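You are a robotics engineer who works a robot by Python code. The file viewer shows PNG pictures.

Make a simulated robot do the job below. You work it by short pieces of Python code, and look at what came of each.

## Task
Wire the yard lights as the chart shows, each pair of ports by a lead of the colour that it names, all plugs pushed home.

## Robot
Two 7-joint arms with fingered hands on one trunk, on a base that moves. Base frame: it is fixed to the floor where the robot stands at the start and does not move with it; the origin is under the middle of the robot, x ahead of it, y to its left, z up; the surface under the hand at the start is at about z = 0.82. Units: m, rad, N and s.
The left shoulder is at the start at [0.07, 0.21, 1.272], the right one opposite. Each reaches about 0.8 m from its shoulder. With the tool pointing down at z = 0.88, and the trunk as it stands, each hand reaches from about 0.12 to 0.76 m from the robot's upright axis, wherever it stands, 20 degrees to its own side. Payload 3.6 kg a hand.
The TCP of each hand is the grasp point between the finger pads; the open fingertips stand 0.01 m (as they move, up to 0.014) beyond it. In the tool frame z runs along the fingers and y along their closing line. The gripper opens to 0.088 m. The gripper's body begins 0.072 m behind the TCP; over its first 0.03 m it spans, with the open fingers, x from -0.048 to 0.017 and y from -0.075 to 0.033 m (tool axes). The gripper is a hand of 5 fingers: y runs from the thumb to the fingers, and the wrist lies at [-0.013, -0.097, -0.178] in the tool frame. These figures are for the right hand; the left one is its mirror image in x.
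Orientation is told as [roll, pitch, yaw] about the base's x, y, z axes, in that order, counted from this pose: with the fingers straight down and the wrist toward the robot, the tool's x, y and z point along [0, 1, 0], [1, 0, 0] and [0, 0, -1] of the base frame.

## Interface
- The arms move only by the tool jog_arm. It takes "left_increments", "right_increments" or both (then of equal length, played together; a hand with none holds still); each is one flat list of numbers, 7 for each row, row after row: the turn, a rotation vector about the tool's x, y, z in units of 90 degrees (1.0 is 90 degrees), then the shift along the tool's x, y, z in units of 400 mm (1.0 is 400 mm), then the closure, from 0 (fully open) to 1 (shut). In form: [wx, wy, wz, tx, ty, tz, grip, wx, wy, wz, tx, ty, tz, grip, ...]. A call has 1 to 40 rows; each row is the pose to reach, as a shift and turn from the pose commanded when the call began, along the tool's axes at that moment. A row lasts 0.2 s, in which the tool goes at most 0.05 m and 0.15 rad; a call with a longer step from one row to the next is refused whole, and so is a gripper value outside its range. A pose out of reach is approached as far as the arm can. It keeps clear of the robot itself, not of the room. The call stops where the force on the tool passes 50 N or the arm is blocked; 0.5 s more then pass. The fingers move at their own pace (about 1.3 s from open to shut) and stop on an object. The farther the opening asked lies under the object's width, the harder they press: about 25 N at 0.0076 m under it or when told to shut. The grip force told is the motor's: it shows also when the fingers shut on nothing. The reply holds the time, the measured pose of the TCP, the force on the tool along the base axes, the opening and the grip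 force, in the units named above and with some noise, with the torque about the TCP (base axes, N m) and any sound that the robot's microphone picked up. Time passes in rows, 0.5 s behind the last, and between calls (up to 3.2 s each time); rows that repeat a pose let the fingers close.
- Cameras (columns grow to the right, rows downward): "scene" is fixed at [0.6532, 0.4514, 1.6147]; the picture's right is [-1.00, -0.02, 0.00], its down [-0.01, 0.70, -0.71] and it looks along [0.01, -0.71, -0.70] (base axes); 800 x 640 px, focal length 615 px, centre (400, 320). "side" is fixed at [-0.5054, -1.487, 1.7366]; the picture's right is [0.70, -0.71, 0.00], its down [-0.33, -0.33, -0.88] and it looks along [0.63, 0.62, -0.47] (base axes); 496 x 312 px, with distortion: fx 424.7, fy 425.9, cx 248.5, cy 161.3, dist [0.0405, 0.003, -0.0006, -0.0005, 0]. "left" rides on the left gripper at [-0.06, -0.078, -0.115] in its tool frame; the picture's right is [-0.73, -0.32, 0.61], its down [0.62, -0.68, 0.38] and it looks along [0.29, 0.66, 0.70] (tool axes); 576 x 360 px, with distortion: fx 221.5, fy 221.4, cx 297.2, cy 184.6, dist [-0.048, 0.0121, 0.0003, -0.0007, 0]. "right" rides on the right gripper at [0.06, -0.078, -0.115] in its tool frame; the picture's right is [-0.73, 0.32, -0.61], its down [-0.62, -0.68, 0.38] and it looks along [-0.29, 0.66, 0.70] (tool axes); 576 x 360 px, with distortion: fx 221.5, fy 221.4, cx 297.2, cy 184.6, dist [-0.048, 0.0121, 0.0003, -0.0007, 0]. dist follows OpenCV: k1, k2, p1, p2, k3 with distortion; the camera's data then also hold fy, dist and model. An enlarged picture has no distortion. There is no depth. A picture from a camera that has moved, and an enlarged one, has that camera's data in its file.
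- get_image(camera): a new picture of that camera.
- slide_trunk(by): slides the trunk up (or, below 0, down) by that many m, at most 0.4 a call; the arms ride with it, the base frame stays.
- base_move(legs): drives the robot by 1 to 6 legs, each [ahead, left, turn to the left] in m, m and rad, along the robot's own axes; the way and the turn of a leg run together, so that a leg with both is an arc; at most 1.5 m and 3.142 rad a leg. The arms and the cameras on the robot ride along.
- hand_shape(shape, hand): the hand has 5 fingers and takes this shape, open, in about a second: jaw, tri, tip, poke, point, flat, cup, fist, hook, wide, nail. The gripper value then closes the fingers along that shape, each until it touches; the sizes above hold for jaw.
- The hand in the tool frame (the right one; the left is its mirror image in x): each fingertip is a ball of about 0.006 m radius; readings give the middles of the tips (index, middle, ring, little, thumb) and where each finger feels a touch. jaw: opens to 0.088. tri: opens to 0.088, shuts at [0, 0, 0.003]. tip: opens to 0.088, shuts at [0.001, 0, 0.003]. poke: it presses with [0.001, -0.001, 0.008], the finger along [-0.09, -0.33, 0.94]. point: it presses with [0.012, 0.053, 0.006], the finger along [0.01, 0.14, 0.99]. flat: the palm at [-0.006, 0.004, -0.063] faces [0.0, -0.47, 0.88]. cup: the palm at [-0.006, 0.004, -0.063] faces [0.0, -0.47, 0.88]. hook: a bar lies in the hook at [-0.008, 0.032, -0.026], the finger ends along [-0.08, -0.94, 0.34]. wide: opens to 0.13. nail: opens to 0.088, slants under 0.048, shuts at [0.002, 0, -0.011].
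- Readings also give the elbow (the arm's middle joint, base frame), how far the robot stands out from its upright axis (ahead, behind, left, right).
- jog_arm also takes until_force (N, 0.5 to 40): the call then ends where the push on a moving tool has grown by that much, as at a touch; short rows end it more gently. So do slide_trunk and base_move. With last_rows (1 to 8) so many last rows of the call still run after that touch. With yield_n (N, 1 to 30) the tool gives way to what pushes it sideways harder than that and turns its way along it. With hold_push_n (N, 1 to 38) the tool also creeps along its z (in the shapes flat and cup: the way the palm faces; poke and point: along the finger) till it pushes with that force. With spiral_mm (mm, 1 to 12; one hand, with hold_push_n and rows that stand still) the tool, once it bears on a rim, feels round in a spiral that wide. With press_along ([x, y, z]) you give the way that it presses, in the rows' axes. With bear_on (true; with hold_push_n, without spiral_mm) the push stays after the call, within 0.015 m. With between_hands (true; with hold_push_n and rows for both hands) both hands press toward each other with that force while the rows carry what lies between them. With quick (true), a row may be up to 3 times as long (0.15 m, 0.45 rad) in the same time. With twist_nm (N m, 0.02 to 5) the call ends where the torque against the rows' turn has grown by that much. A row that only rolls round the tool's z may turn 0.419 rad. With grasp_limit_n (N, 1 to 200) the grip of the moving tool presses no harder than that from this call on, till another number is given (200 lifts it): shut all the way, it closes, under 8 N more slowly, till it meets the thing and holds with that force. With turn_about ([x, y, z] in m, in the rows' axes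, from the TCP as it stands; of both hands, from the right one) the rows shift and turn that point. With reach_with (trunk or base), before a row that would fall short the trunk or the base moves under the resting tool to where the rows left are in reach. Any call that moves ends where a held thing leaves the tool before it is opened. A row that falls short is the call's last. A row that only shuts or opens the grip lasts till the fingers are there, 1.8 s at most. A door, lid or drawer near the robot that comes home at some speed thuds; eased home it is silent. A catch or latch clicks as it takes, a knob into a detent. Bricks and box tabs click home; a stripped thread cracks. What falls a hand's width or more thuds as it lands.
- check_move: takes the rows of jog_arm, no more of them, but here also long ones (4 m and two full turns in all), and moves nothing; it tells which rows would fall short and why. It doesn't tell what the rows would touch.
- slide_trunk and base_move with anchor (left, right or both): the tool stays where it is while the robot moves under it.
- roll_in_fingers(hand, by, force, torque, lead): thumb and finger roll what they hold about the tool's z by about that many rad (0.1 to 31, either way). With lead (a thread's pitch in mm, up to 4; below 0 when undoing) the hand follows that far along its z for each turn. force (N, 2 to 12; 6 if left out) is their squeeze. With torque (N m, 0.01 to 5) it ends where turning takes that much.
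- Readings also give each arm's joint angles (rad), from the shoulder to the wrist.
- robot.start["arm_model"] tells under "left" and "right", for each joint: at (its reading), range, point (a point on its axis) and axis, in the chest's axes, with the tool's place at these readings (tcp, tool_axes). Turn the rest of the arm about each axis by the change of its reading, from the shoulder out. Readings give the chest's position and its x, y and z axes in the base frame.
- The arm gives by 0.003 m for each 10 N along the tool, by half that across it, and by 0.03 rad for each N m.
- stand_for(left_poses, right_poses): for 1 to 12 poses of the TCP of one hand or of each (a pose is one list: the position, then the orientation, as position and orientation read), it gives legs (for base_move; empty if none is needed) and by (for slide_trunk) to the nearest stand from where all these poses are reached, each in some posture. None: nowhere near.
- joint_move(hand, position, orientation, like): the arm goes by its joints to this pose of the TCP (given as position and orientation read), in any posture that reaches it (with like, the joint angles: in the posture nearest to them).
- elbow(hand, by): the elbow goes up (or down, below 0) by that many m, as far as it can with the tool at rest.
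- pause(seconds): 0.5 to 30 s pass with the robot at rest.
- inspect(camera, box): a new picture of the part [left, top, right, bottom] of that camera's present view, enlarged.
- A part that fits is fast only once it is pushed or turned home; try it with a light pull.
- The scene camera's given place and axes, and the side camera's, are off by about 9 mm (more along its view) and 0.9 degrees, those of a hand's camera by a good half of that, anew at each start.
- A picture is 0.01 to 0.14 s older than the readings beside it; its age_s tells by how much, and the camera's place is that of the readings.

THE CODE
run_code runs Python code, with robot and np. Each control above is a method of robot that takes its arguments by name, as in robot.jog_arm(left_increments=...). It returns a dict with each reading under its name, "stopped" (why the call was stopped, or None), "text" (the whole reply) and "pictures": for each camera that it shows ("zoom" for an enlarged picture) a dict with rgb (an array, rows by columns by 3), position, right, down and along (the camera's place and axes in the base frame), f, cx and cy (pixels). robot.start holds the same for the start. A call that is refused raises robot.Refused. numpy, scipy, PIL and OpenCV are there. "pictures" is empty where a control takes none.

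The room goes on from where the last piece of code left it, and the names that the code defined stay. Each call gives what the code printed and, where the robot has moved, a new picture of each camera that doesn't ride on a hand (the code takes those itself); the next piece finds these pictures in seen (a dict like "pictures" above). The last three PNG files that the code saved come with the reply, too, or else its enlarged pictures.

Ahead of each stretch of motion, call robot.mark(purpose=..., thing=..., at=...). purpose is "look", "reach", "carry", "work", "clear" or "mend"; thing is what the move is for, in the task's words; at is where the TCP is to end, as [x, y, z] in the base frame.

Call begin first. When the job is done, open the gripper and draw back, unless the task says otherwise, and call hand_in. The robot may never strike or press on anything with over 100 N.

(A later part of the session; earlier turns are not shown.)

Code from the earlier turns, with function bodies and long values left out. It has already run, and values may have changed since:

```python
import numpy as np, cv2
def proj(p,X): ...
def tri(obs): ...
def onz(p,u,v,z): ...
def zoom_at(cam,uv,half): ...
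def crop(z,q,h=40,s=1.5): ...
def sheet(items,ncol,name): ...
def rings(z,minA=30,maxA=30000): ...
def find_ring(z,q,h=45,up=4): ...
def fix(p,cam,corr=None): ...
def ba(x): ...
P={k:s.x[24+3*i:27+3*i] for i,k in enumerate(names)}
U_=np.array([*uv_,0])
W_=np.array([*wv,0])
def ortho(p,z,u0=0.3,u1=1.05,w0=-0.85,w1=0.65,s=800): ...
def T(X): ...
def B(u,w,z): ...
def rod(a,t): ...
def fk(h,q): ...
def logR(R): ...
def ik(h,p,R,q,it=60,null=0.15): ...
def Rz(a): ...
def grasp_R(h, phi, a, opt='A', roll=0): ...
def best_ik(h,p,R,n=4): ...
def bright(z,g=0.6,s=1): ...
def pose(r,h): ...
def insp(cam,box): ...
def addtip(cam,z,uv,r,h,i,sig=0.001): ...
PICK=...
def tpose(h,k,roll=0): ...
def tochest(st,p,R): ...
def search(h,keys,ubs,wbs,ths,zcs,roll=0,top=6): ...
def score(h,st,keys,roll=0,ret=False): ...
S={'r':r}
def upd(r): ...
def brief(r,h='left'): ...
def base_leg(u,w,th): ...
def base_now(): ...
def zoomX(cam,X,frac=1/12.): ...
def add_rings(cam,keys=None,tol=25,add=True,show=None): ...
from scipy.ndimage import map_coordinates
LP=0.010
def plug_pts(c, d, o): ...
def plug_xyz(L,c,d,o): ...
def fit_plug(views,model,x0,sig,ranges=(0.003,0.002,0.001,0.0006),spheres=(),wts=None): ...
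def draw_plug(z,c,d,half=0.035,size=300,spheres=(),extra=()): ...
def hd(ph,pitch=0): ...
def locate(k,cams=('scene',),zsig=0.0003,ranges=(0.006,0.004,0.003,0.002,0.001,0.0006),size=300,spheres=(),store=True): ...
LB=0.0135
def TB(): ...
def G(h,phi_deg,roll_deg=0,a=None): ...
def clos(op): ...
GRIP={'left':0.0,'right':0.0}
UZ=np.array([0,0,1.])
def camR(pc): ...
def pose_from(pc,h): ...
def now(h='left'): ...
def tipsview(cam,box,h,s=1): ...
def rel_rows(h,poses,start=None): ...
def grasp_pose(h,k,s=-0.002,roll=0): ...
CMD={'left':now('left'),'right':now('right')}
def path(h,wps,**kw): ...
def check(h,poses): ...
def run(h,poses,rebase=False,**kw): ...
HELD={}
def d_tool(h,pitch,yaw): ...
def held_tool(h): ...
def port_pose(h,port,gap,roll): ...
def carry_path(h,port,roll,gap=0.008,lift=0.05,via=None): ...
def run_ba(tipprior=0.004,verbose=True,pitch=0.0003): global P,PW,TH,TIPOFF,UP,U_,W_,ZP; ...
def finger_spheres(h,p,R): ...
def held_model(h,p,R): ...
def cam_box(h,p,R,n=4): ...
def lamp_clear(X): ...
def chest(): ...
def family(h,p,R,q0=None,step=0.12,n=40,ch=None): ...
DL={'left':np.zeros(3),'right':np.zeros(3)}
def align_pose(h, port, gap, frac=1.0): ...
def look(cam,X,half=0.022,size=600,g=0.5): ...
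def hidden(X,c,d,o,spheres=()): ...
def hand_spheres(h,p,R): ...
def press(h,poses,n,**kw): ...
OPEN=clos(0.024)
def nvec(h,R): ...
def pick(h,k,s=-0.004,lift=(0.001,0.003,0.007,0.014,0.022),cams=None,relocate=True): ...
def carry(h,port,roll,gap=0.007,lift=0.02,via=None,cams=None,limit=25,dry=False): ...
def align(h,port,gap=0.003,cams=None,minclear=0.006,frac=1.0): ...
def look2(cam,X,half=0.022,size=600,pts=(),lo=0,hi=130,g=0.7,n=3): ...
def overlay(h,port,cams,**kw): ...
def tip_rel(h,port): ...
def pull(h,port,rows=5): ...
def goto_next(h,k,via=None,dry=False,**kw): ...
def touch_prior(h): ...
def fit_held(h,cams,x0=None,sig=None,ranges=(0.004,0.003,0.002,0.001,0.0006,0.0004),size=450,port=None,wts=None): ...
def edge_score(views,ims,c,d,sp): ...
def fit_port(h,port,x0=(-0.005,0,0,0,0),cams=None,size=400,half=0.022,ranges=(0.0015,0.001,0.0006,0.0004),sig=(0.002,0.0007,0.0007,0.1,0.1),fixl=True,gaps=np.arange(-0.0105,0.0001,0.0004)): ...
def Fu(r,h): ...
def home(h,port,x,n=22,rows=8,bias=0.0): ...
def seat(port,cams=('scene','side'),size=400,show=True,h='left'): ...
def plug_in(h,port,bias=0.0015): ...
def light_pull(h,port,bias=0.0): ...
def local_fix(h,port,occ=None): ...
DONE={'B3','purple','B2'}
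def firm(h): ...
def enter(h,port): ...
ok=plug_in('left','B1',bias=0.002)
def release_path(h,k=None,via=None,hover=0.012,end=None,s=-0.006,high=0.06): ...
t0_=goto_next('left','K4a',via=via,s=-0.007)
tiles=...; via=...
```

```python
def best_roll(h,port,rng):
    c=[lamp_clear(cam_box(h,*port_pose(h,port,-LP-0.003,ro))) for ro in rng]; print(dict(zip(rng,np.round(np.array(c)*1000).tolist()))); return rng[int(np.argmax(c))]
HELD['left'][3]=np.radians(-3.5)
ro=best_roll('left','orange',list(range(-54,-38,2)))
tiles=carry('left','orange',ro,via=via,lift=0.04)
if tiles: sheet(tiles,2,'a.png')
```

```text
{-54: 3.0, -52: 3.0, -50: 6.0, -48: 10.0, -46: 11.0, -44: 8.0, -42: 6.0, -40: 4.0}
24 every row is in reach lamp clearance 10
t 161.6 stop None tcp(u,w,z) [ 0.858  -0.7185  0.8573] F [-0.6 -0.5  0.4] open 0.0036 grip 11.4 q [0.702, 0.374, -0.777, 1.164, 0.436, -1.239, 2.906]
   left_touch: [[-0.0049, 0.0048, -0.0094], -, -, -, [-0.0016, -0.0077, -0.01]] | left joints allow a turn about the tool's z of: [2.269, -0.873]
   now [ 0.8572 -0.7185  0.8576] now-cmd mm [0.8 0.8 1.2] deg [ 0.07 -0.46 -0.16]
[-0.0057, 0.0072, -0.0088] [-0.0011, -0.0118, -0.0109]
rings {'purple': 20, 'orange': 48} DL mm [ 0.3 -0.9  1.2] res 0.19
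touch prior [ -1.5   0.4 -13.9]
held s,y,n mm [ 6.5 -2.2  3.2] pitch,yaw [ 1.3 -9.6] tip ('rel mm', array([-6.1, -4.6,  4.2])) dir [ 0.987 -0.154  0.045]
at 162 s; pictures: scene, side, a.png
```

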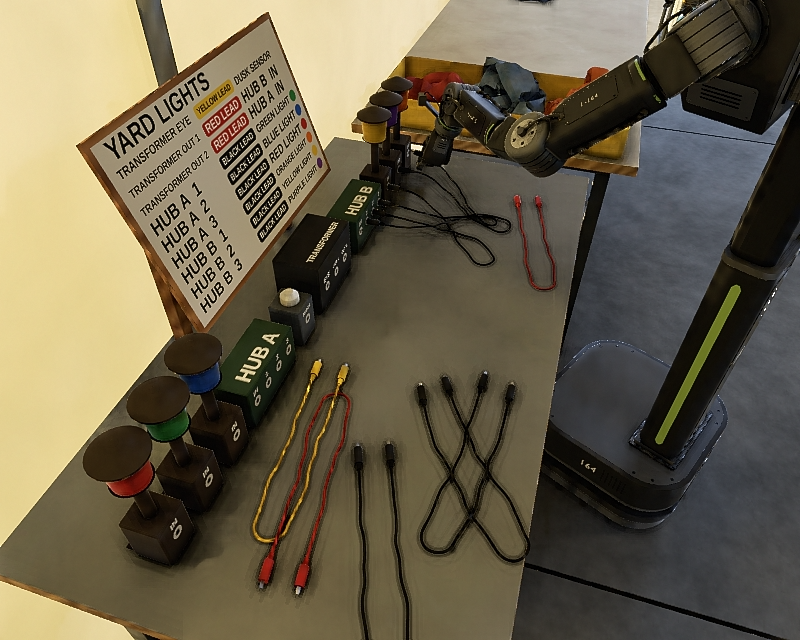

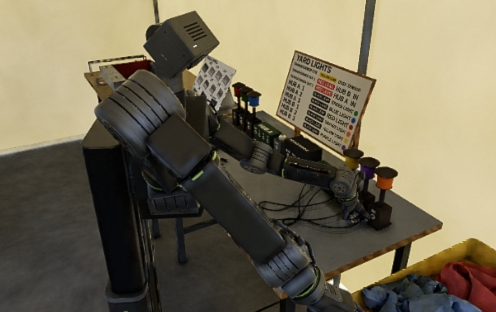

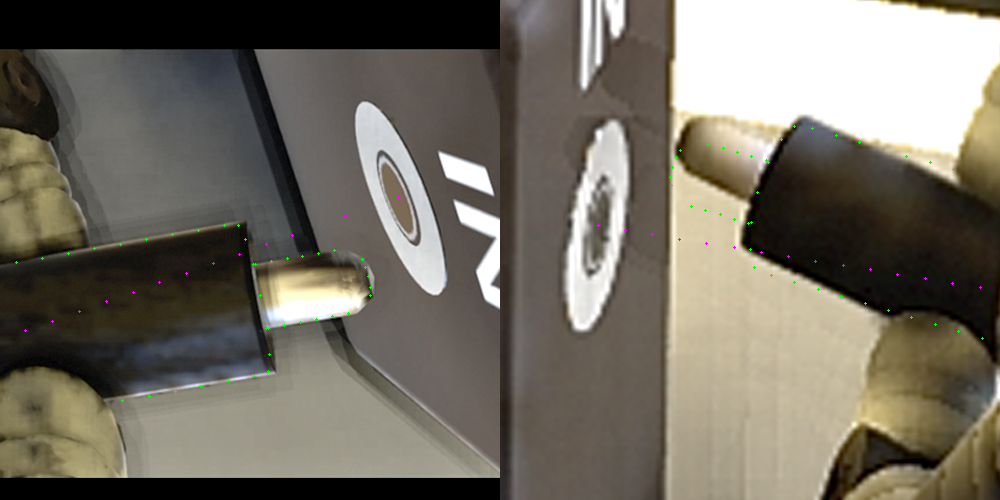

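```python
def outline_score(views,ims,c,d,sp):
    tot=[]
    for z,im in zip(views,ims):
        o=z['position']; L=plug_pts(c,d,o); X,tan=plug_xyz(L,c,d,o); k=~hidden(X,c,d,o,sp); X=X[k];tan=tan[k]
        if len(X)==0: continue
        q=proj(z,X); t=proj(z,X+1e-4*tan)-q; t/=np.linalg.norm(t,axis=1)[:,None]; nn=np.stack([-t[:,1],t[:,0]],1); ppm=z['f']/((c-o)@z['along']); e=max(1.2,0.0003*ppm)
        s=lambda Q:np.stack([map_coordinates(im[...,k],[Q[:,1],Q[:,0]],order=1,mode='nearest') for k in range(3)],-1)
        tot.append(np.minimum(np.linalg.norm(s(q+e*nn)-s(q-e*nn),axis=1),2.5).mean())
    return float(np.sum(tot))
def fit_held(h,cams,x0=None,sig=None,ranges=(0.004,0.003,0.002,0.001,0.0006,0.0004),size=450,port=None,wts=None):
    if port: local_fix(h,port)
    p,R=now(h); p=p+DL[h]; m=held_model(h,p,R); x0=np.array(HELD[h] if x0 is None else x0,float); tp=touch_prior(h)
    if tp is not None: x0[1]=tp[0]; x0[2]=tp[1]+0.0008; x0[4]=tp[2]*0.7; print('touch prior',np.round([tp[0]*1000,tp[1]*1000,np.degrees(tp[2])],1))
    c,d=m(x0); views=[]
    for cm in cams:
        zs=[zoomX(cm,c+0.014*d,frac=1/6. if cm==h else 1/12.) for i in range(1 if cm==h else 3)]
        v=fix(zs[0],cm); v['rgb']=np.mean([np.asarray(q['rgb']).astype(np.float32) for q in zs],0)
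        if cm==h: v['position']=v['position']+DL[h]
        views.append(v)
    sp=hand_spheres(h,p,R)
    x=fit_plug(views[:1],m,x0,(0.004,0.0007,0.001,0.12,0.04),ranges[:4],sp)
    if len(views)>1:
        ims=[cv2.GaussianBlur(np.sqrt(v['rgb']+4),(0,0),1.0) for v in views]; res=[]; xa=x.copy()
        for dy in (-10,-5,0,5,10):
            xs=xa.copy(); xs[4]+=np.radians(dy); xs[3]-=np.radians(dy)*(-1.5); xs[1:3]=x0[1:3]
            xs=fit_plug(views[:1],m,xs,(0.004,0.0007,0.001,0.2,0.005),(0.003,0.002,0.001),sp)
            xs=fit_plug(views,m,xs,(0.002,0.0008,0.001,0.1,0.1),(0.0015,0.001,0.0006,0.0004),sp,wts); res.append((outline_score(views,ims,*m(xs),sp),xs))
        print('starts',[(round(s,2),round(float(np.degrees(xs[4])))) for s,xs in res]); x=max(res,key=lambda a:a[0])[1]
    c,d=m(x); HELD[h]=x; tip=c+(LB+LP)*d
    print('held s,y,n mm',(x[:3]*1000).round(1),'pitch,yaw',np.degrees(x[3:]).round(1),'tip',T(tip).round(4) if not port else ('rel mm',(T(tip-P[port])*1000).round(1)),'dir',T(d).round(3))
    if port: return overlay(h,port,cams,size=500)
    return [draw_plug(v,c,d,half=0.04,size=size,spheres=sp) for v in views]
sheet(fit_held('left',('left','scene'),port='orange'),2,'a.png')
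```

```text
rings {'purple': 20, 'orange': 48} DL mm [ 0.3 -0.9  1.2] res 0.21
touch prior [ -1.5   0.4 -13.9]
starts [(3.85, -16), (3.86, -16), (3.57, -9), (3.55, -5), (2.31, 1)]
held s,y,n mm [ 7.5 -0.8  1.6] pitch,yaw [ -8.3 -16.1] tip ('rel mm', array([-5.9, -3.6,  8.1])) dir [ 0.964 -0.114  0.239]
at 162 s; pictures: a.png
```

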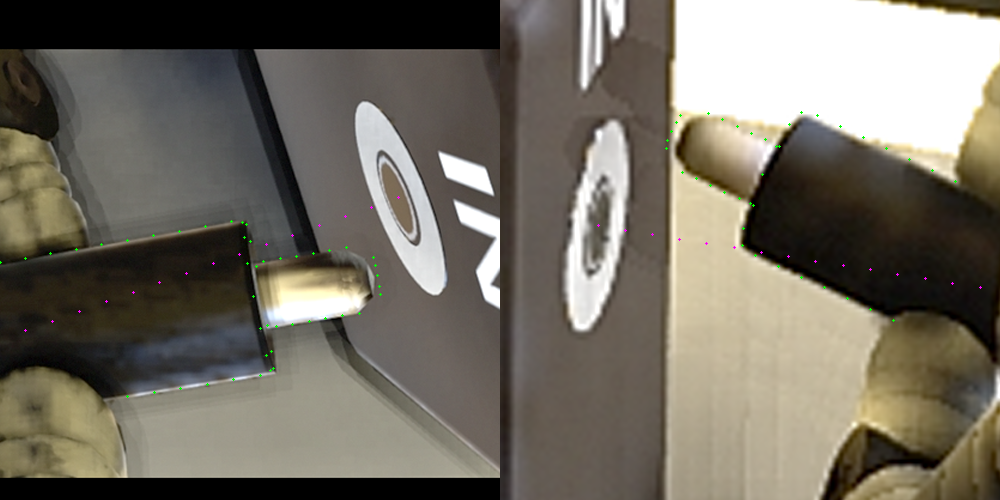

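```python
tiles=align('left','orange',gap=0.003,frac=0.0,minclear=-1); sheet(tiles,2,'a.png')
```

```text
frac 0.0 clear 12 4 every row is in reach
t 162.4 stop None tcp(u,w,z) [ 0.861  -0.7155  0.8484] F [-0.6 -0.4  0.3] open 0.0036 grip 11.6 q [0.7, 0.368, -0.773, 1.127, 0.436, -1.208, 2.89]
   left_mean force: [0.51, -0.07, -0.42] | left_touch: [[-0.005, 0.0055, -0.0093], -, -, -, [-0.0013, -0.0078, -0.0094]] | right_mean force: [-0.01, 0.22, 0.15] | left joints allow a turn about the tool's z of: [2.269, -1.222]
   now [ 0.8612 -0.7141  0.8488] now-cmd mm [1.9 1.6 0.5] deg [ 0.06 -0.49 -0.11]
rings {'purple': 20, 'orange': 48} DL mm [-0.2 -1.5  1.1] res 0.11
touch prior [ -1.2   0.1 -13.4]
starts [(3.99, -15), (4.0, -15), (4.01, -15), (3.9, -12), (3.19, -5)]
held s,y,n mm [ 7.4 -1.2  1.8] pitch,yaw [ -7.9 -15.3] tip ('rel mm', array([-2.4,  0.2, -0.8])) dir [ 0.968 -0.109  0.225]
at 162 s; pictures: scene, side, a.png
```

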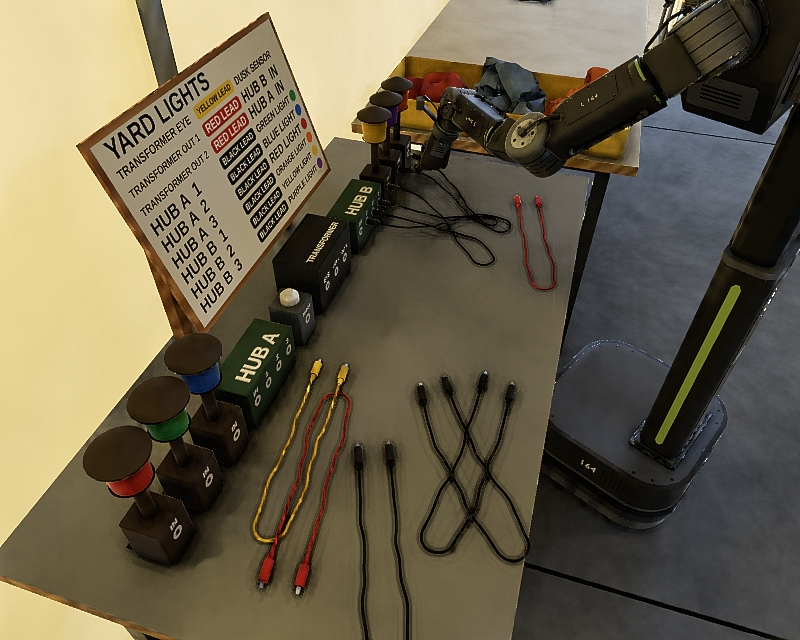

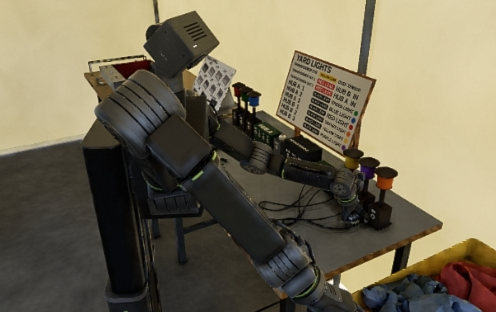

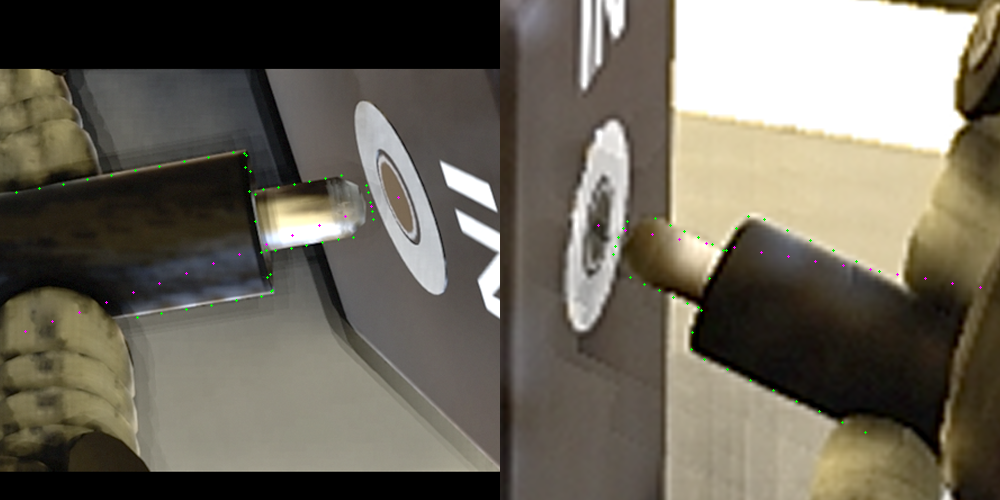

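```python
def enter(h,port):
    t,d=tip_rel(h,port); p,R=CMD[h]; corr=-t[1]*W_-t[2]*UZ; gap=-t[0]+0.0004; tilt=np.hypot(d[1],d[2])
    straight=(0.9 if tilt>0.1 else 0.6)*(LB+LP+HELD[h][0])*(d[1]*W_+d[2]*UZ)
    if tilt>0.1:
        deps=[(x,0) for x in np.arange(-gap+0.0005,0.0025,0.0025)]+[(0.0035,0),(0.0045,0.15),(0.005,0.45),(0.0055,0.75),(0.0062,1),(0.0075,1),(0.009,1)]
    else:
        deps=[(x,np.clip((x-0.003)/0.004,0,1)) for x in np.arange(-gap+0.0005,0.0105,0.0025)]
    ps=[(p+corr+(dep+gap)*U_+straight*f+0.001*UZ*np.clip((dep+gap)/0.01,0,1),R,1.0) for dep,f in deps]
    robot.mark(purpose='work',thing='push the plug into '+port,at=list(p+corr+(gap+LP)*U_))
    r=run(h,ps+[ps[-1]],until_force=4.5,rebase=True)
    return fit_port(h,port,x0=(-0.006,0,0,0,0),sig=(0.003,0.002,0.002,0.1,0.1),ranges=(0.002,0.0015,0.001,0.0006,0.0004))
x,tiles=enter('left','orange'); sheet(tiles,2,'a.png'); S['x']=x
pn,Rn=now(); print('clear',lamp_clear(cam_box('left',pn+DL['left']+(0.003-x[0])*U_,Rn)))
```

```text
t 164.4 stop stopped in row 7 (left hand): the force on the tool changed by as much as was asked; the commanded pose now lies on the row's line, as far along as the tool got tcp(u,w,z) [ 0.8673 -0.7157  0.8526] F [-0.4  0.9 -0.7] open 0.0039 grip 24.5 q [0.719, 0.358, -0.766, 1.093, 0.44, -1.201, 2.871]
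   left_touch: [[-0.0023, 0.0057, -0.0096], -, -, -, [-0.0009, -0.0079, -0.0117]] | left joints allow a turn about the tool's z of: [2.094, -1.396] | stopped in row 7 (left hand): the force on the tool changed by as much as was asked; the commanded pose now lies on the row's line, as far along as the tool got
   now [ 0.8692 -0.7161  0.8517] now-cmd mm [-1.9  2.9 -4.6] deg [ 0.03 -0.53 -0.04]
rings {'purple': 20, 'orange': 22} DL mm [-1.  -0.5  1.6] res 0.12
scan -6.9 gap,w,z mm [-6.67  0.14 -0.31] yaw,pitch [-5.  10.7] body centre rel mm [-19.7   1.9  -4.1]
clear 0.012343719380154383
at 164 s; pictures: scene, side, a.png
```

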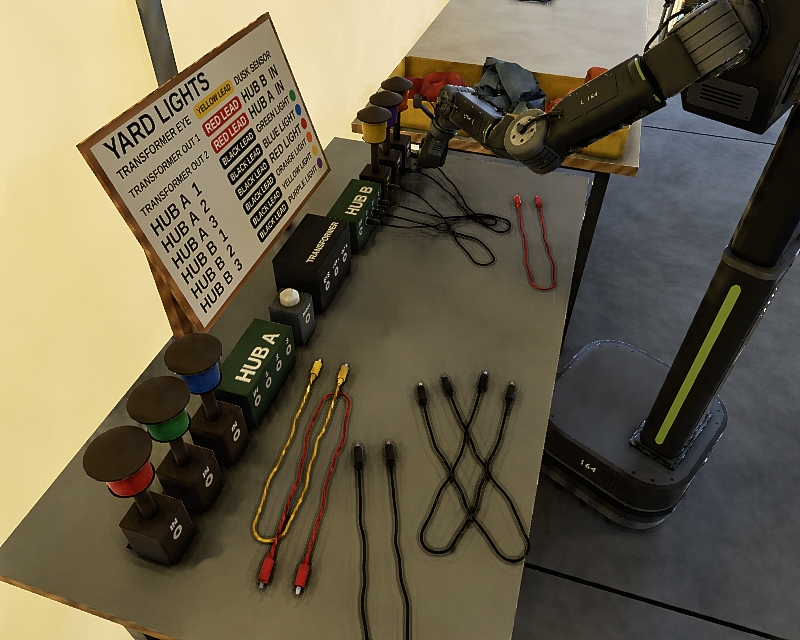

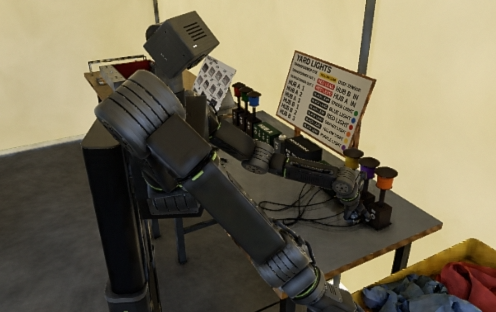

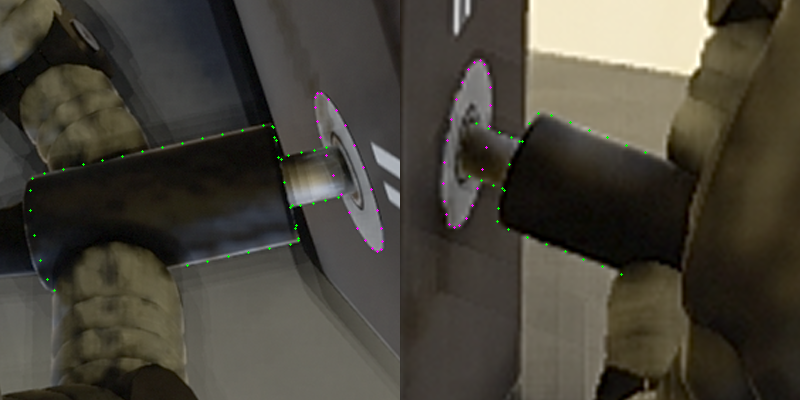

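```python
def straighten(h,port,x,n=5):
    L=LB-x[0]+HELD[h][0]; corr=(L*np.tan(x[3])-x[1])*W_+(L*np.tan(x[4])-x[2])*UZ; p,R=CMD[h]
    r=press(h,[(p+corr*f,R,1.0) for f in (0.35,0.7,1,1,1)],n)
    return fit_port(h,port,x0=(-0.005,0,0,0,0))
x,tiles=straighten('left','orange',x)
if x[0]>-0.0075 and np.hypot(x[1],x[2])<0.0012 and np.hypot(x[3],x[4])<0.1:
    ok,t2=home('left','orange',x,bias=0.0015); tiles+=t2; print(ok)
sheet(tiles,4,'a.png')
```

```text
t 165.8 stop None tcp(u,w,z) [ 0.8693 -0.7164  0.8557] F [-4.9  0.9 -3.7] open 0.0041 grip 24.9 q [0.726, 0.354, -0.763, 1.094, 0.442, -1.216, 2.871]
   left_mean force: [-4.29, 2.66, -2.75] | left_touch: [[-0.0031, 0.0048, -0.0095], -, -, -, [-0.0013, -0.0064, -0.0114]] | right_mean force: [0.22, -0.23, 0.04] | left joints allow a turn about the tool's z of: [2.269, -1.571]
   now [ 0.8686 -0.7171  0.8557] now-cmd mm [-0.6  1.6 -1.6] deg [0.16 0.2  0.15]
rings {'purple': 20, 'orange': 22} DL mm [-0.3 -0.8  1.3] res 0.12
scan -6.1 gap,w,z mm [-6.11  0.23  0.  ] yaw,pitch [-2.2  3.9] body centre rel mm [-19.6   1.   -1.3]
t 167.8 stop None tcp(u,w,z) [ 0.8766 -0.719   0.858 ] F [-16.4   2.3  -4.9] open 0.0049 grip 25.1 q [0.757, 0.33, -0.757, 1.023, 0.45, -1.197, 2.841]
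   left_mean force: [-11.18, 5.76, -4.28] | left_touch: [[-0.0035, 0.0059, -0.009], -, -, -, [0.0004, -0.0065, -0.0116]] | right_mean force: [0.11, -0.05, 0.09] | left joints allow a turn about the tool's z of: [2.094, -1.222] | heard: snap
   now [ 0.8761 -0.7196  0.8583] now-cmd mm [ 7.6 -0.7  0.5] deg [0.08 0.27 0.11]
rings {'purple': 21, 'orange': 19} DL mm [ 0.5 -0.2  0.5] res 0.09
scan -0.1 gap,w,z mm [-0.32 -0.07 -0.25] yaw,pitch [-0.2 -0.2] body centre rel mm [-13.8  -0.   -0.2]
t 168.7 stop None tcp(u,w,z) [ 0.8765 -0.7191  0.857 ] F [-1.   2.1 -2.1] open 0.0044 grip 25.2 q [0.744, 0.337, -0.756, 1.056, 0.44, -1.206, 2.852]
   left_touch: [[-0.0034, 0.0066, -0.01], -, -, -, [-0.0014, -0.0073, -0.0123]] | left joints allow a turn about the tool's z of: [2.094, -1.396]
   now [ 0.8749 -0.7197  0.8566] now-cmd mm [ 6.6 -0.8 -0.3] deg [-0.06 -0.28 -0.19]
t 169.4 stop None tcp(u,w,z) [ 0.8754 -0.7188  0.8571] F [ 2.6  1.5 -1.2] open 0.0043 grip 24.8 q [0.74, 0.34, -0.756, 1.065, 0.44, -1.21, 2.854]
   left_touch: [[-0.0028, 0.0053, -0.01], -, -, -, [-0.0027, -0.0075, -0.0119]] | left joints allow a turn about the tool's z of: [2.094, -1.396]
   now [ 0.8744 -0.7197  0.8566] now-cmd mm [ 0.9 -0.1  0. ] deg [-0.04 -0.02 -0.1 ]
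rings {'purple': 20, 'orange': 20} DL mm [ 0.1 -0.3  1.8] res 0.22
scan -0.1 gap,w,z mm [-0.36  0.04 -0.26] yaw,pitch [ 0.3 -0.7] body centre rel mm [-13.9  -0.   -0.1]
True
at 169 s; pictures: scene, side, a.png
```

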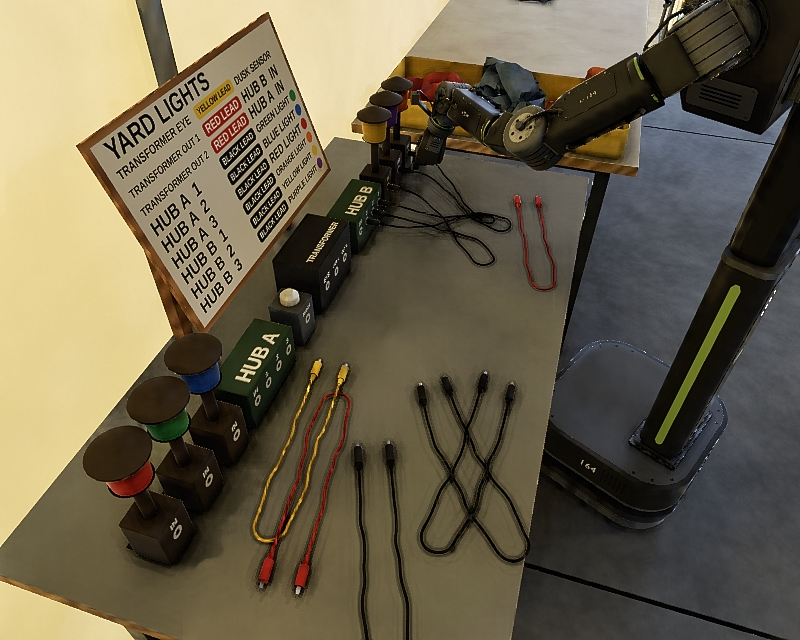

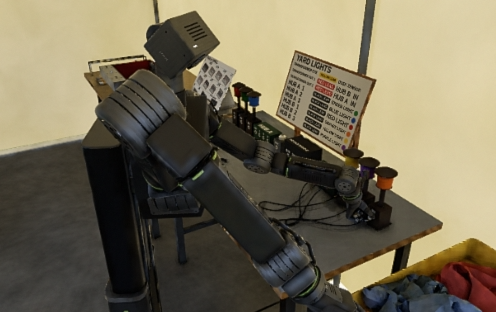

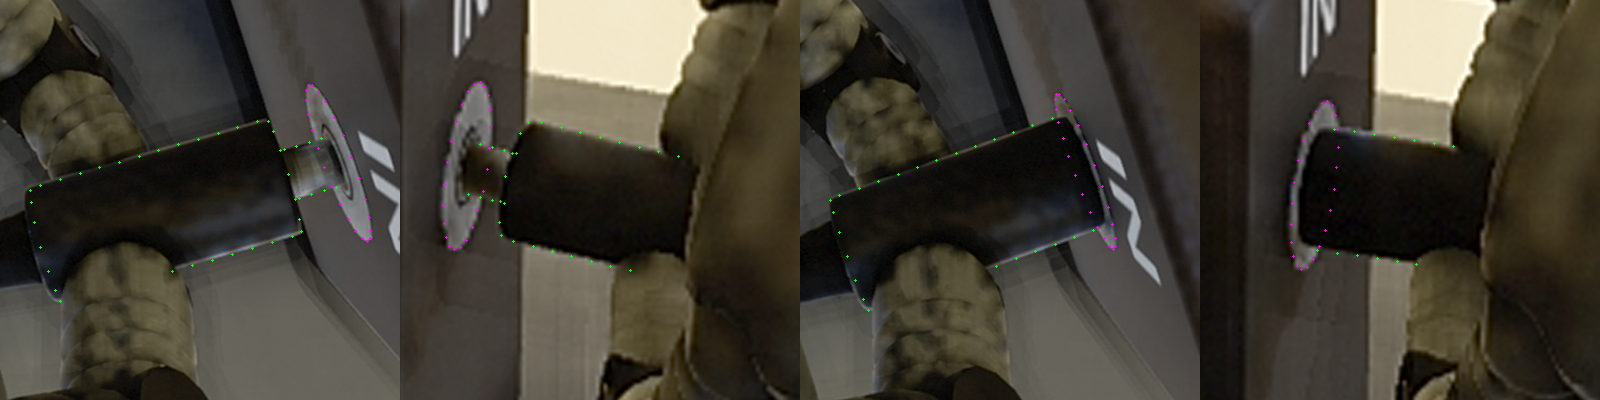

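```python
DONE.add('orange')
for k in ('R2a','R2b'): locate(k,('scene',),zsig=0.0001)
via=[(B(0.68,-0.67,0.915),G('left',-45,-10),OPEN)]
t0_=goto_next('left','R2b',via=via,s=-0.006)
if t0_:
    tiles=pick('left','R2b',s=-0.006)
    if tiles:
        firm('left'); sheet(t0_+tiles,2,'a.png')
        via=[(B(0.62,-0.52,0.90),G('left',-55,-10)),(B(0.75,-0.38,0.89),G('left',-15,-32))]
        carry('left','BIN',-40,via=via,lift=0.04,dry=True)
```

```text
R2a ('scene',) [ 0.6019 -0.6432  0.8282] -75.9
R2b ('scene',) [ 0.5556 -0.6555  0.8282] -75.9
19 left hand would fall short: row 6, 7, 8, 9, 10, 11, 12, 13, 14, 15, 16, 17, 18 (row 6: joint 6, 7 at its end (1 is at the shoulder); short by 0.012 m and 0.052 rad; another posture of the arm reaches the last pose; with reach_with the robot looks for a place from which the rows are in reach)
left fingertips at the last pose, as now bent (base frame): [[0.359, -0.782, 0.841], [0.35, -0.75, 0.869], [0.35, -0.737, 0.866], [0.349, -0.726, 0.865], [0.341, -0.778, 0.842]] lamp clearance [ 13.  28.  54.  81. 106.] 13
at 169 s; pictures: scene, side, 1371_zoom.png, 1373_zoom.png
```

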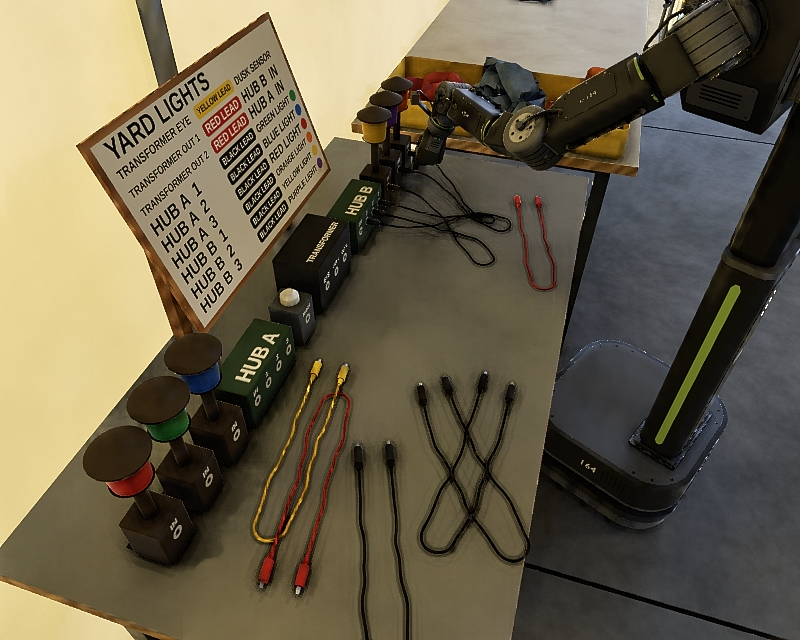

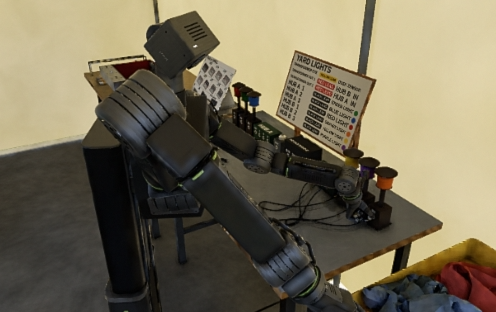

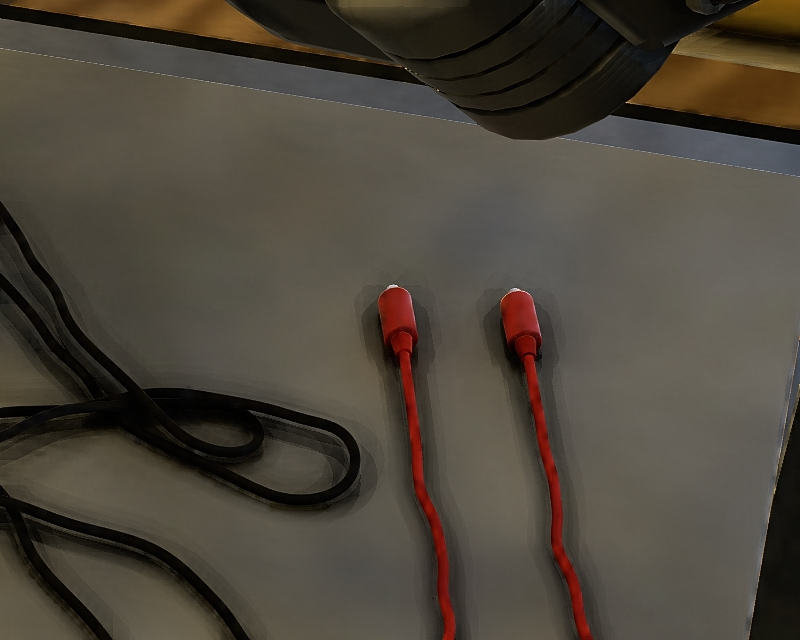

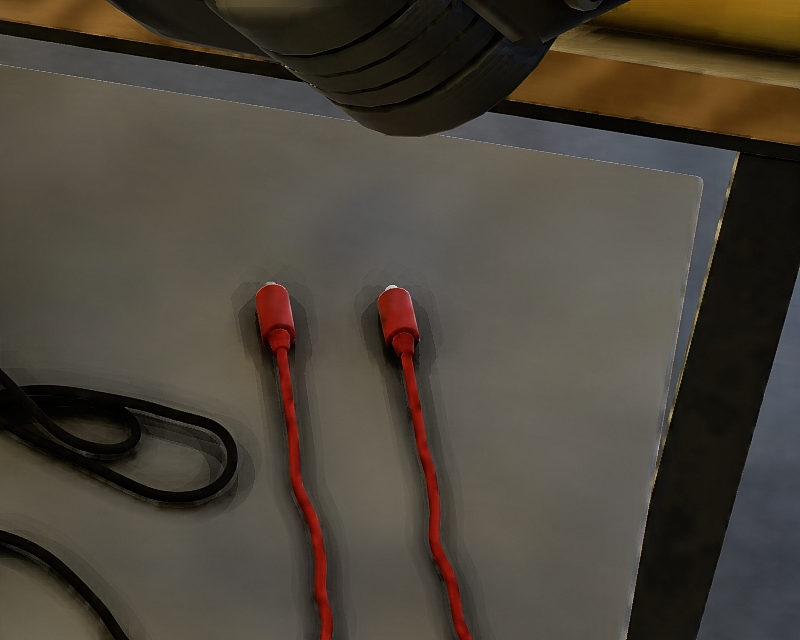

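```python
cands=[[(B(0.76,-0.67,0.90),G('left',-35,-42),OPEN),(B(0.62,-0.65,0.895),G('left',-70,-15),OPEN)],
       [(B(0.74,-0.66,0.89),G('left',-50,-35),OPEN)],
       [(B(0.70,-0.66,0.89),G('left',-70,-25),OPEN)]]
for via in cands: goto_next('left','R2b',via=via,dry=True,high=0.045)
pg,Rg=grasp_pose('left','R2b',s=-0.006)
for q,mg,el in family('left',pg,Rg,S['r']['left_joint angles'])[::2]: print(q.round(2),round(mg,2),el.round(2))
```

```text
19 every row is in reach lamp clearance [13. 29. 53. 67. 78.] 13
19 every row is in reach lamp clearance [13. 28. 51. 65. 77.] 13
19 every row is in reach lamp clearance [13. 29. 53. 69. 83.] 13
[ 0.5   0.81 -1.68  2.09 -0.42 -1.38  2.62] 0.03 [ 0.18  0.41 -0.21]
[ 0.22  0.8  -1.36  2.09 -0.49 -1.29  2.44] 0.12 [ 0.12  0.41 -0.23]
[-0.05  0.73 -1.04  2.09 -0.54 -1.19  2.24] 0.23 [ 0.07  0.4  -0.25]
[-0.28  0.58 -0.75  2.09 -0.57 -1.06  2.01] 0.36 [ 0.01  0.36 -0.26]
[-0.45  0.37 -0.51  2.09 -0.56 -0.91  1.74] 0.42 [-0.04  0.31 -0.27]
[-0.56  0.13 -0.32  2.09 -0.49 -0.78  1.42] 0.42 [-0.07  0.24 -0.27]
[-0.61 -0.1  -0.17  2.09 -0.36 -0.67  1.08] 0.3 [-0.08  0.18 -0.27]
[-0.64 -0.31 -0.03  2.09 -0.19 -0.61  0.71] 0.09 [-0.08  0.12 -0.25]
at 169 s; pictures: scene, side
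```

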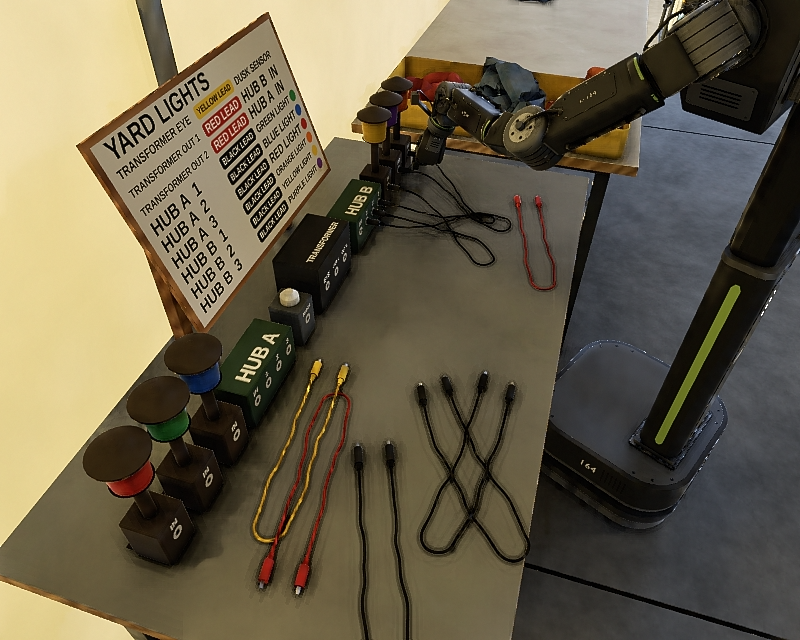

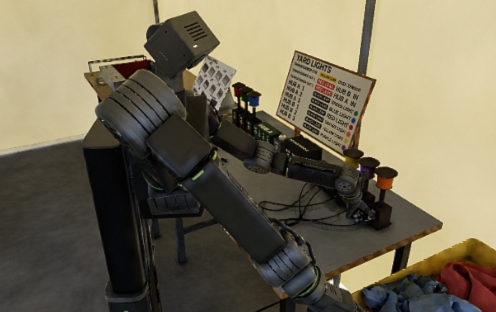

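```python
t0_=goto_next('left','R2b',via=cands[0],high=0.05)
if t0_:
    tiles=pick('left','R2b',s=-0.0055)
    if tiles:
        firm('left'); sheet(t0_+tiles,2,'a.png')
        via=[(B(0.62,-0.52,0.895),G('left',-65,-20)),(B(0.75,-0.38,0.89),G('left',-20,-38))]
        carry('left','BIN',-40,via=via,lift=0.035,dry=True)
```

```text
19 every row is in reach lamp clearance [13. 29. 53. 68. 78.] 13
t 174.3 stop None tcp(u,w,z) [ 0.5538 -0.6553  0.8343] F [-0.8 -0.3 -0.5] open 0.024 grip 0.1 q [0.047, 0.782, -1.148, 2.157, -0.501, -1.269, 2.293]
   left joints allow a turn about the tool's z of: [2.967, -0.698]
   now [ 0.5534 -0.6554  0.8351] now-cmd mm [-2.6 -0.3  4.9] deg [ 0.02 -0.08  0.22]
R2b ('left',) [ 0.5563 -0.656   0.8275] -74.8
R2b ('left',) [ 0.5563 -0.656   0.8275] -74.9
off [2.6 0.3 0. ]
t 176.8 stop stopped in row 8 (left hand): the force on the tool changed by as much as was asked; the commanded pose now lies on the row's line, as far along as the tool got tcp(u,w,z) [ 0.5584 -0.6567  0.8175] F [ 0.  -1.1  1.7] open 0.0239 grip 0.1 q [0.04, 0.757, -1.143, 2.091, -0.515, -1.237, 2.32]
   left_touch: [[0.0016, 0.0135, -0.005], -, -, -, -] | left joints allow a turn about the tool's z of: [2.967, -0.698] | stopped in row 8 (left hand): the force on the tool changed by as much as was asked; the commanded pose now lies on the row's line, as far along as the tool got
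   now [ 0.5577 -0.6545  0.8169] now-cmd mm [-1.7  1.3  2.7] deg [0.11 0.1  0.17]
touch height -1.3
t 178.2 stop None tcp(u,w,z) [ 0.5578 -0.6555  0.8164] F [ 0.2 -0.8  2.2] open 0.0092 grip 5.5 q [0.038, 0.757, -1.143, 2.087, -0.517, -1.234, 2.321]
   left_mean force: [-0.11, 0.04, 3.14] | left_touch: [[-0.0019, 0.0046, -0.0092], [0.0077, 0.0086, -0.0225], -, -, [-0.0027, -0.0111, -0.0106]] | right_mean force: [-0.25, 0.43, 0.05] | left joints allow a turn about the tool's z of: [2.967, -0.698]
   now [ 0.5572 -0.6555  0.8172] now-cmd mm [-0.5 -1.   1.5] deg [0.07 0.01 0.07]
t 180.0 stop None tcp(u,w,z) [ 0.5602 -0.6559  0.8371] F [ 0.2 -0.1 -0.5] open 0.0066 grip 2.5 q [0.044, 0.773, -1.124, 2.162, -0.483, -1.283, 2.278]
   left_touch: [[-0.0029, 0.0036, -0.0099], -, -, -, [-0.0022, -0.0086, -0.0108]] | left joints allow a turn about the tool's z of: [2.967, -0.698]
   now [ 0.5591 -0.6567  0.8376] now-cmd mm [ 1.3 -2.3 -0.1] deg [ 0.    0.06 -0.06]
[[-0.0033, 0.0078, -0.0105], [0.0069, -0.0036, -0.0467], [0.0201, -0.0054, -0.0524], [0.0301, -0.0049, -0.0565], [-0.0021, -0.0138, -0.0114]]
touch prior [-2.5  0.6 -5. ]
held s,y,n mm [ 3.8 -2.   1.9] pitch,yaw [1.2 1.6] tip [ 0.564  -0.6798  0.8483] dir [ 0.289 -0.957 -0.024]
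19 every row is in reach lamp clearance 156
at 180 s; pictures: scene, side, a.png
```

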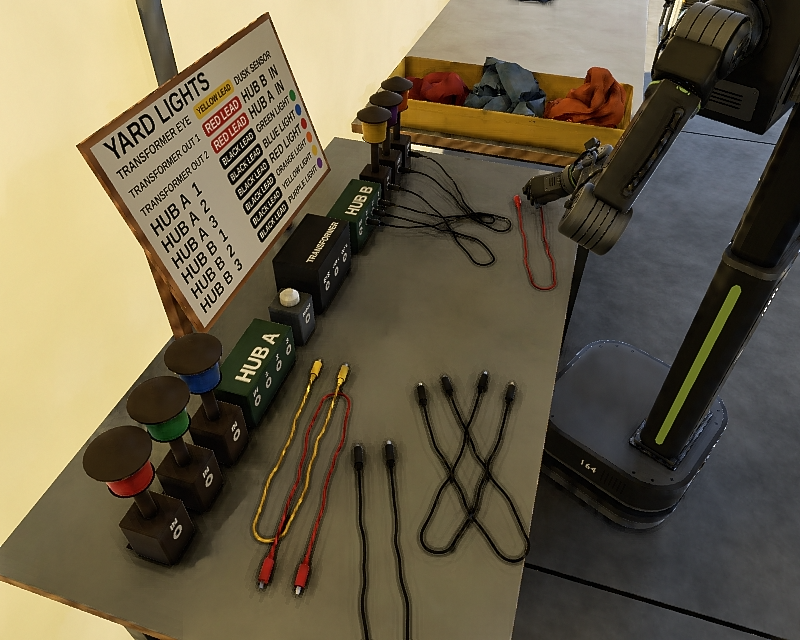

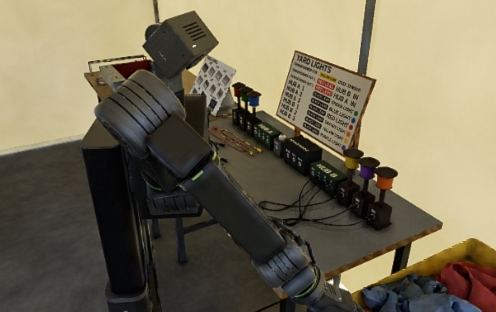

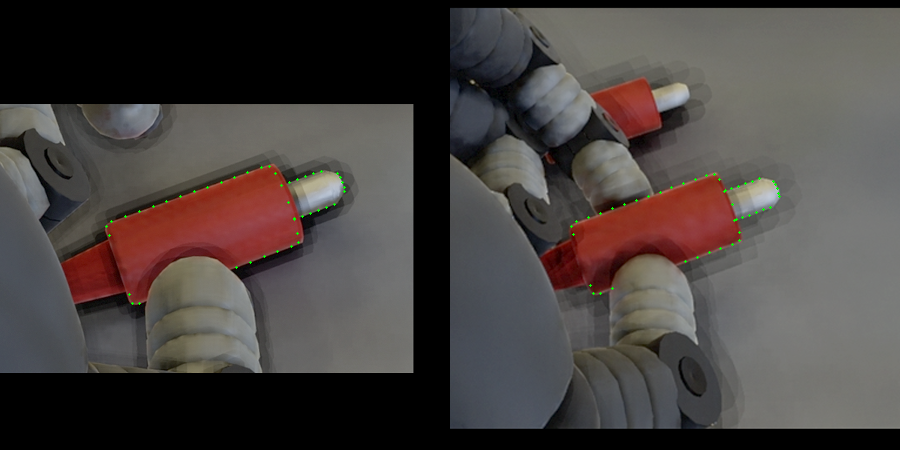

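```python
via=[(B(0.67,-0.58,0.90),G('left',-60,-25)),(B(0.77,-0.41,0.905),G('left',-15,-40))]
tiles=carry('left','BIN',-40,via=via,lift=0.035)
if tiles: sheet(tiles,2,'a.png')
```

```text
18 every row is in reach lamp clearance 156
t 184.4 stop None tcp(u,w,z) [ 0.8586 -0.3787  0.8518] F [-0.1  0.5 -0.4] open 0.0051 grip 11.2 q [0.25, 1.084, -0.527, 1.384, 0.897, -0.962, 2.531]
   left_touch: [[-0.0027, 0.0037, -0.0094], -, -, -, [-0.0027, -0.0085, -0.0108]] | left joints allow a turn about the tool's z of: [2.618, -1.222]
   now [ 0.8585 -0.3777  0.8532] now-cmd mm [ 0.4 -2.1 -2.4] deg [-0.26 -0.19  0.02]
[-0.0032, 0.0071, -0.0105] [-0.0026, -0.0126, -0.0116]
rings {'out2': 48, 'BIN': 48, 'B1': 19, 'B2': 18} DL mm [-0.  -1.1  0.9] res 0.17
touch prior [-2.4  0.5 -3.6]
starts [(3.1, -6), (3.44, -3), (4.33, 1), (4.32, 1), (3.35, 7)]
held s,y,n mm [ 3.8 -2.8  3.1] pitch,yaw [-3.7  0.9] tip ('rel mm', array([-7.2, -2.1, -2. ])) dir [ 0.999  0.03  -0.04 ]
at 184 s; pictures: scene, side, a.png
```

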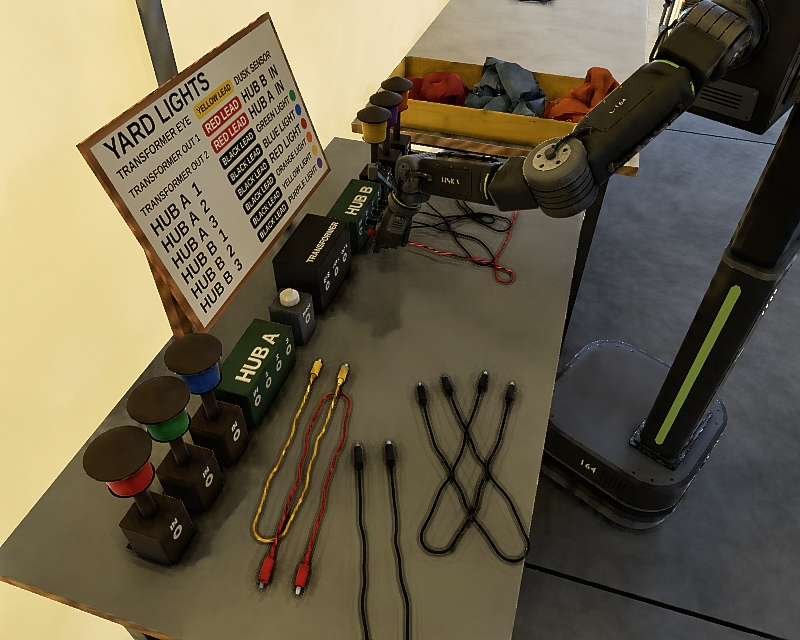

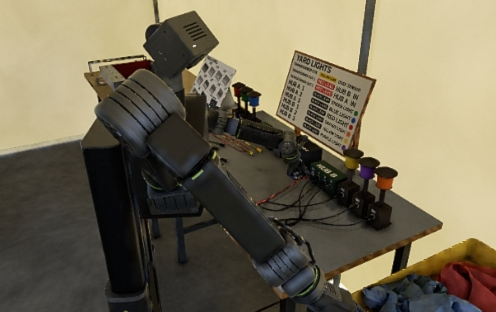

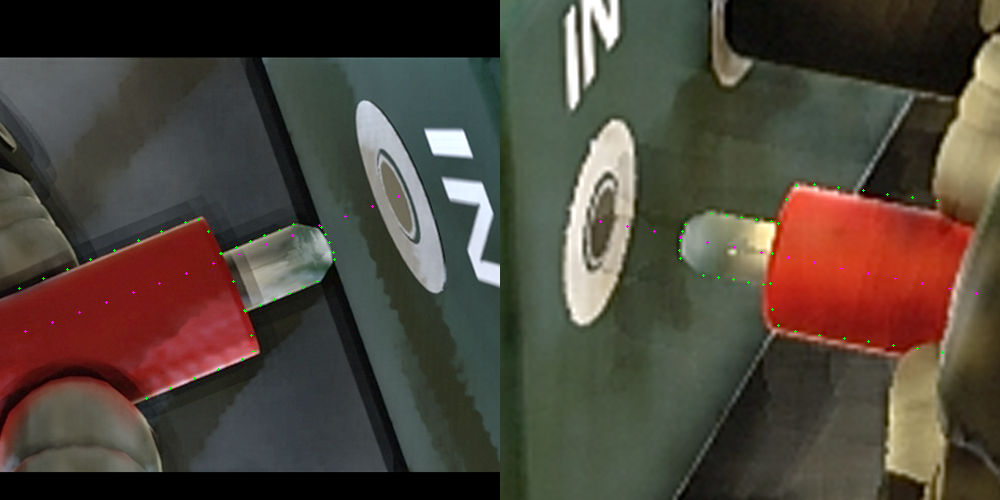

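```python
def plug_in(h,port,bias=0.002):
    x,tiles=enter(h,port); S['x']=x
    if x[0]<-0.0077 or np.hypot(x[1],x[2])>0.0012: print('NOT ENTERED?'); sheet(tiles,2,'a.png'); return False
    if np.hypot(x[3],x[4])>0.12: x,tiles=straighten(h,port,x); S['x']=x
    ok,t2=home(h,port,x,bias=bias); sheet([cv2.resize(t,(400,400)) for t in tiles]+t2,4,'a.png'); print('OK' if ok else 'FAIL')
    if ok: DONE.add(port)
    return ok
ok=plug_in('left','BIN')
```

```text
t 186.5 stop stopped in row 8 (left hand): the force on the tool changed by as much as was asked; the commanded pose now lies on the row's line, as far along as the tool got tcp(u,w,z) [ 0.8696 -0.3766  0.8557] F [-0.6  0.  -0.8] open 0.0055 grip 19.9 q [0.29, 1.063, -0.525, 1.333, 0.906, -0.972, 2.485]
   left_touch: [[-0.0029, 0.0044, -0.0098], -, -, -, [-0.0026, -0.0091, -0.0125]] | left joints allow a turn about the tool's z of: [2.618, -1.047] | stopped in row 8 (left hand): the force on the tool changed by as much as was asked; the commanded pose now lies on the row's line, as far along as the tool got
   now [ 0.8694 -0.3757  0.855 ] now-cmd mm [-6.8 -2.6 -2.9] deg [-0.34 -0.21  0.05]
rings {'out2': 48, 'BIN': 22, 'B1': 19, 'B2': 21} DL mm [ 0.1 -1.3  1.4] res 0.15
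scan -6.1 gap,w,z mm [-6.02  0.07 -0.04] yaw,pitch [ 1.6 -2.7] body centre rel mm [-19.5  -0.5   0.9]
t 188.4 stop None tcp(u,w,z) [ 0.8787 -0.3754  0.8554] F [-16.2   2.7  -4. ] open 0.0055 grip 24.9 q [0.34, 1.028, -0.532, 1.269, 0.908, -0.99, 2.436]
   left_mean force: [-11.82, 4.86, -3.08] | left_touch: [[-0.0029, 0.0051, -0.0104], -, -, -, [-0.002, -0.0093, -0.011]] | right_mean force: [-0.4, -0.33, -0.01] | left joints allow a turn about the tool's z of: [2.443, -1.047] | heard: snap
   now [ 0.8768 -0.3757  0.8556] now-cmd mm [7.4 1.1 0.1] deg [0.17 0.23 0.17]
rings {'out2': 47, 'BIN': 21, 'B1': 20, 'B2': 22} DL mm [ 1.4 -1.   1.5] res 0.11
scan -0.1 gap,w,z mm [-0.52 -0.01  0.1 ] yaw,pitch [-0.4 -2. ] body centre rel mm [-14.    0.1   0.6]
t 189.4 stop None tcp(u,w,z) [ 0.8761 -0.3753  0.8564] F [-4.9  0.7 -2.8] open 0.005 grip 24.9 q [0.321, 1.04, -0.527, 1.293, 0.908, -0.984, 2.45]
   left_touch: [[-0.0027, 0.0049, -0.0098], -, -, -, [-0.0028, -0.008, -0.011]] | left joints allow a turn about the tool's z of: [2.443, -1.047]
   now [ 0.8768 -0.3756  0.856 ] now-cmd mm [ 7.6 -0.7  1.5] deg [-0.05 -0.14 -0.14]
t 190.0 stop None tcp(u,w,z) [ 0.8757 -0.377   0.8553] F [ 3.   0.7 -1.5] open 0.0045 grip 25.0 q [0.311, 1.047, -0.524, 1.306, 0.908, -0.981, 2.457]
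   left_touch: [[-0.0023, 0.0048, -0.011], -, -, -, [-0.0031, -0.0079, -0.0116]] | left joints allow a turn about the tool's z of: [2.618, -1.047]
   now [ 0.8746 -0.3754  0.8554] now-cmd mm [ 0.8  0.2 -0.6] deg [-0.02 -0.03 -0.08]
rings {'out2': 48, 'BIN': 21, 'B1': 20, 'B2': 22} DL mm [ 1.  -1.3  1.6] res 0.11
scan -0.1 gap,w,z mm [-0.47  0.06  0.16] yaw,pitch [ 0.2 -1.9] body centre rel mm [-14.   -0.    0.6]
OK
at 190 s; pictures: scene, side, a.png
```

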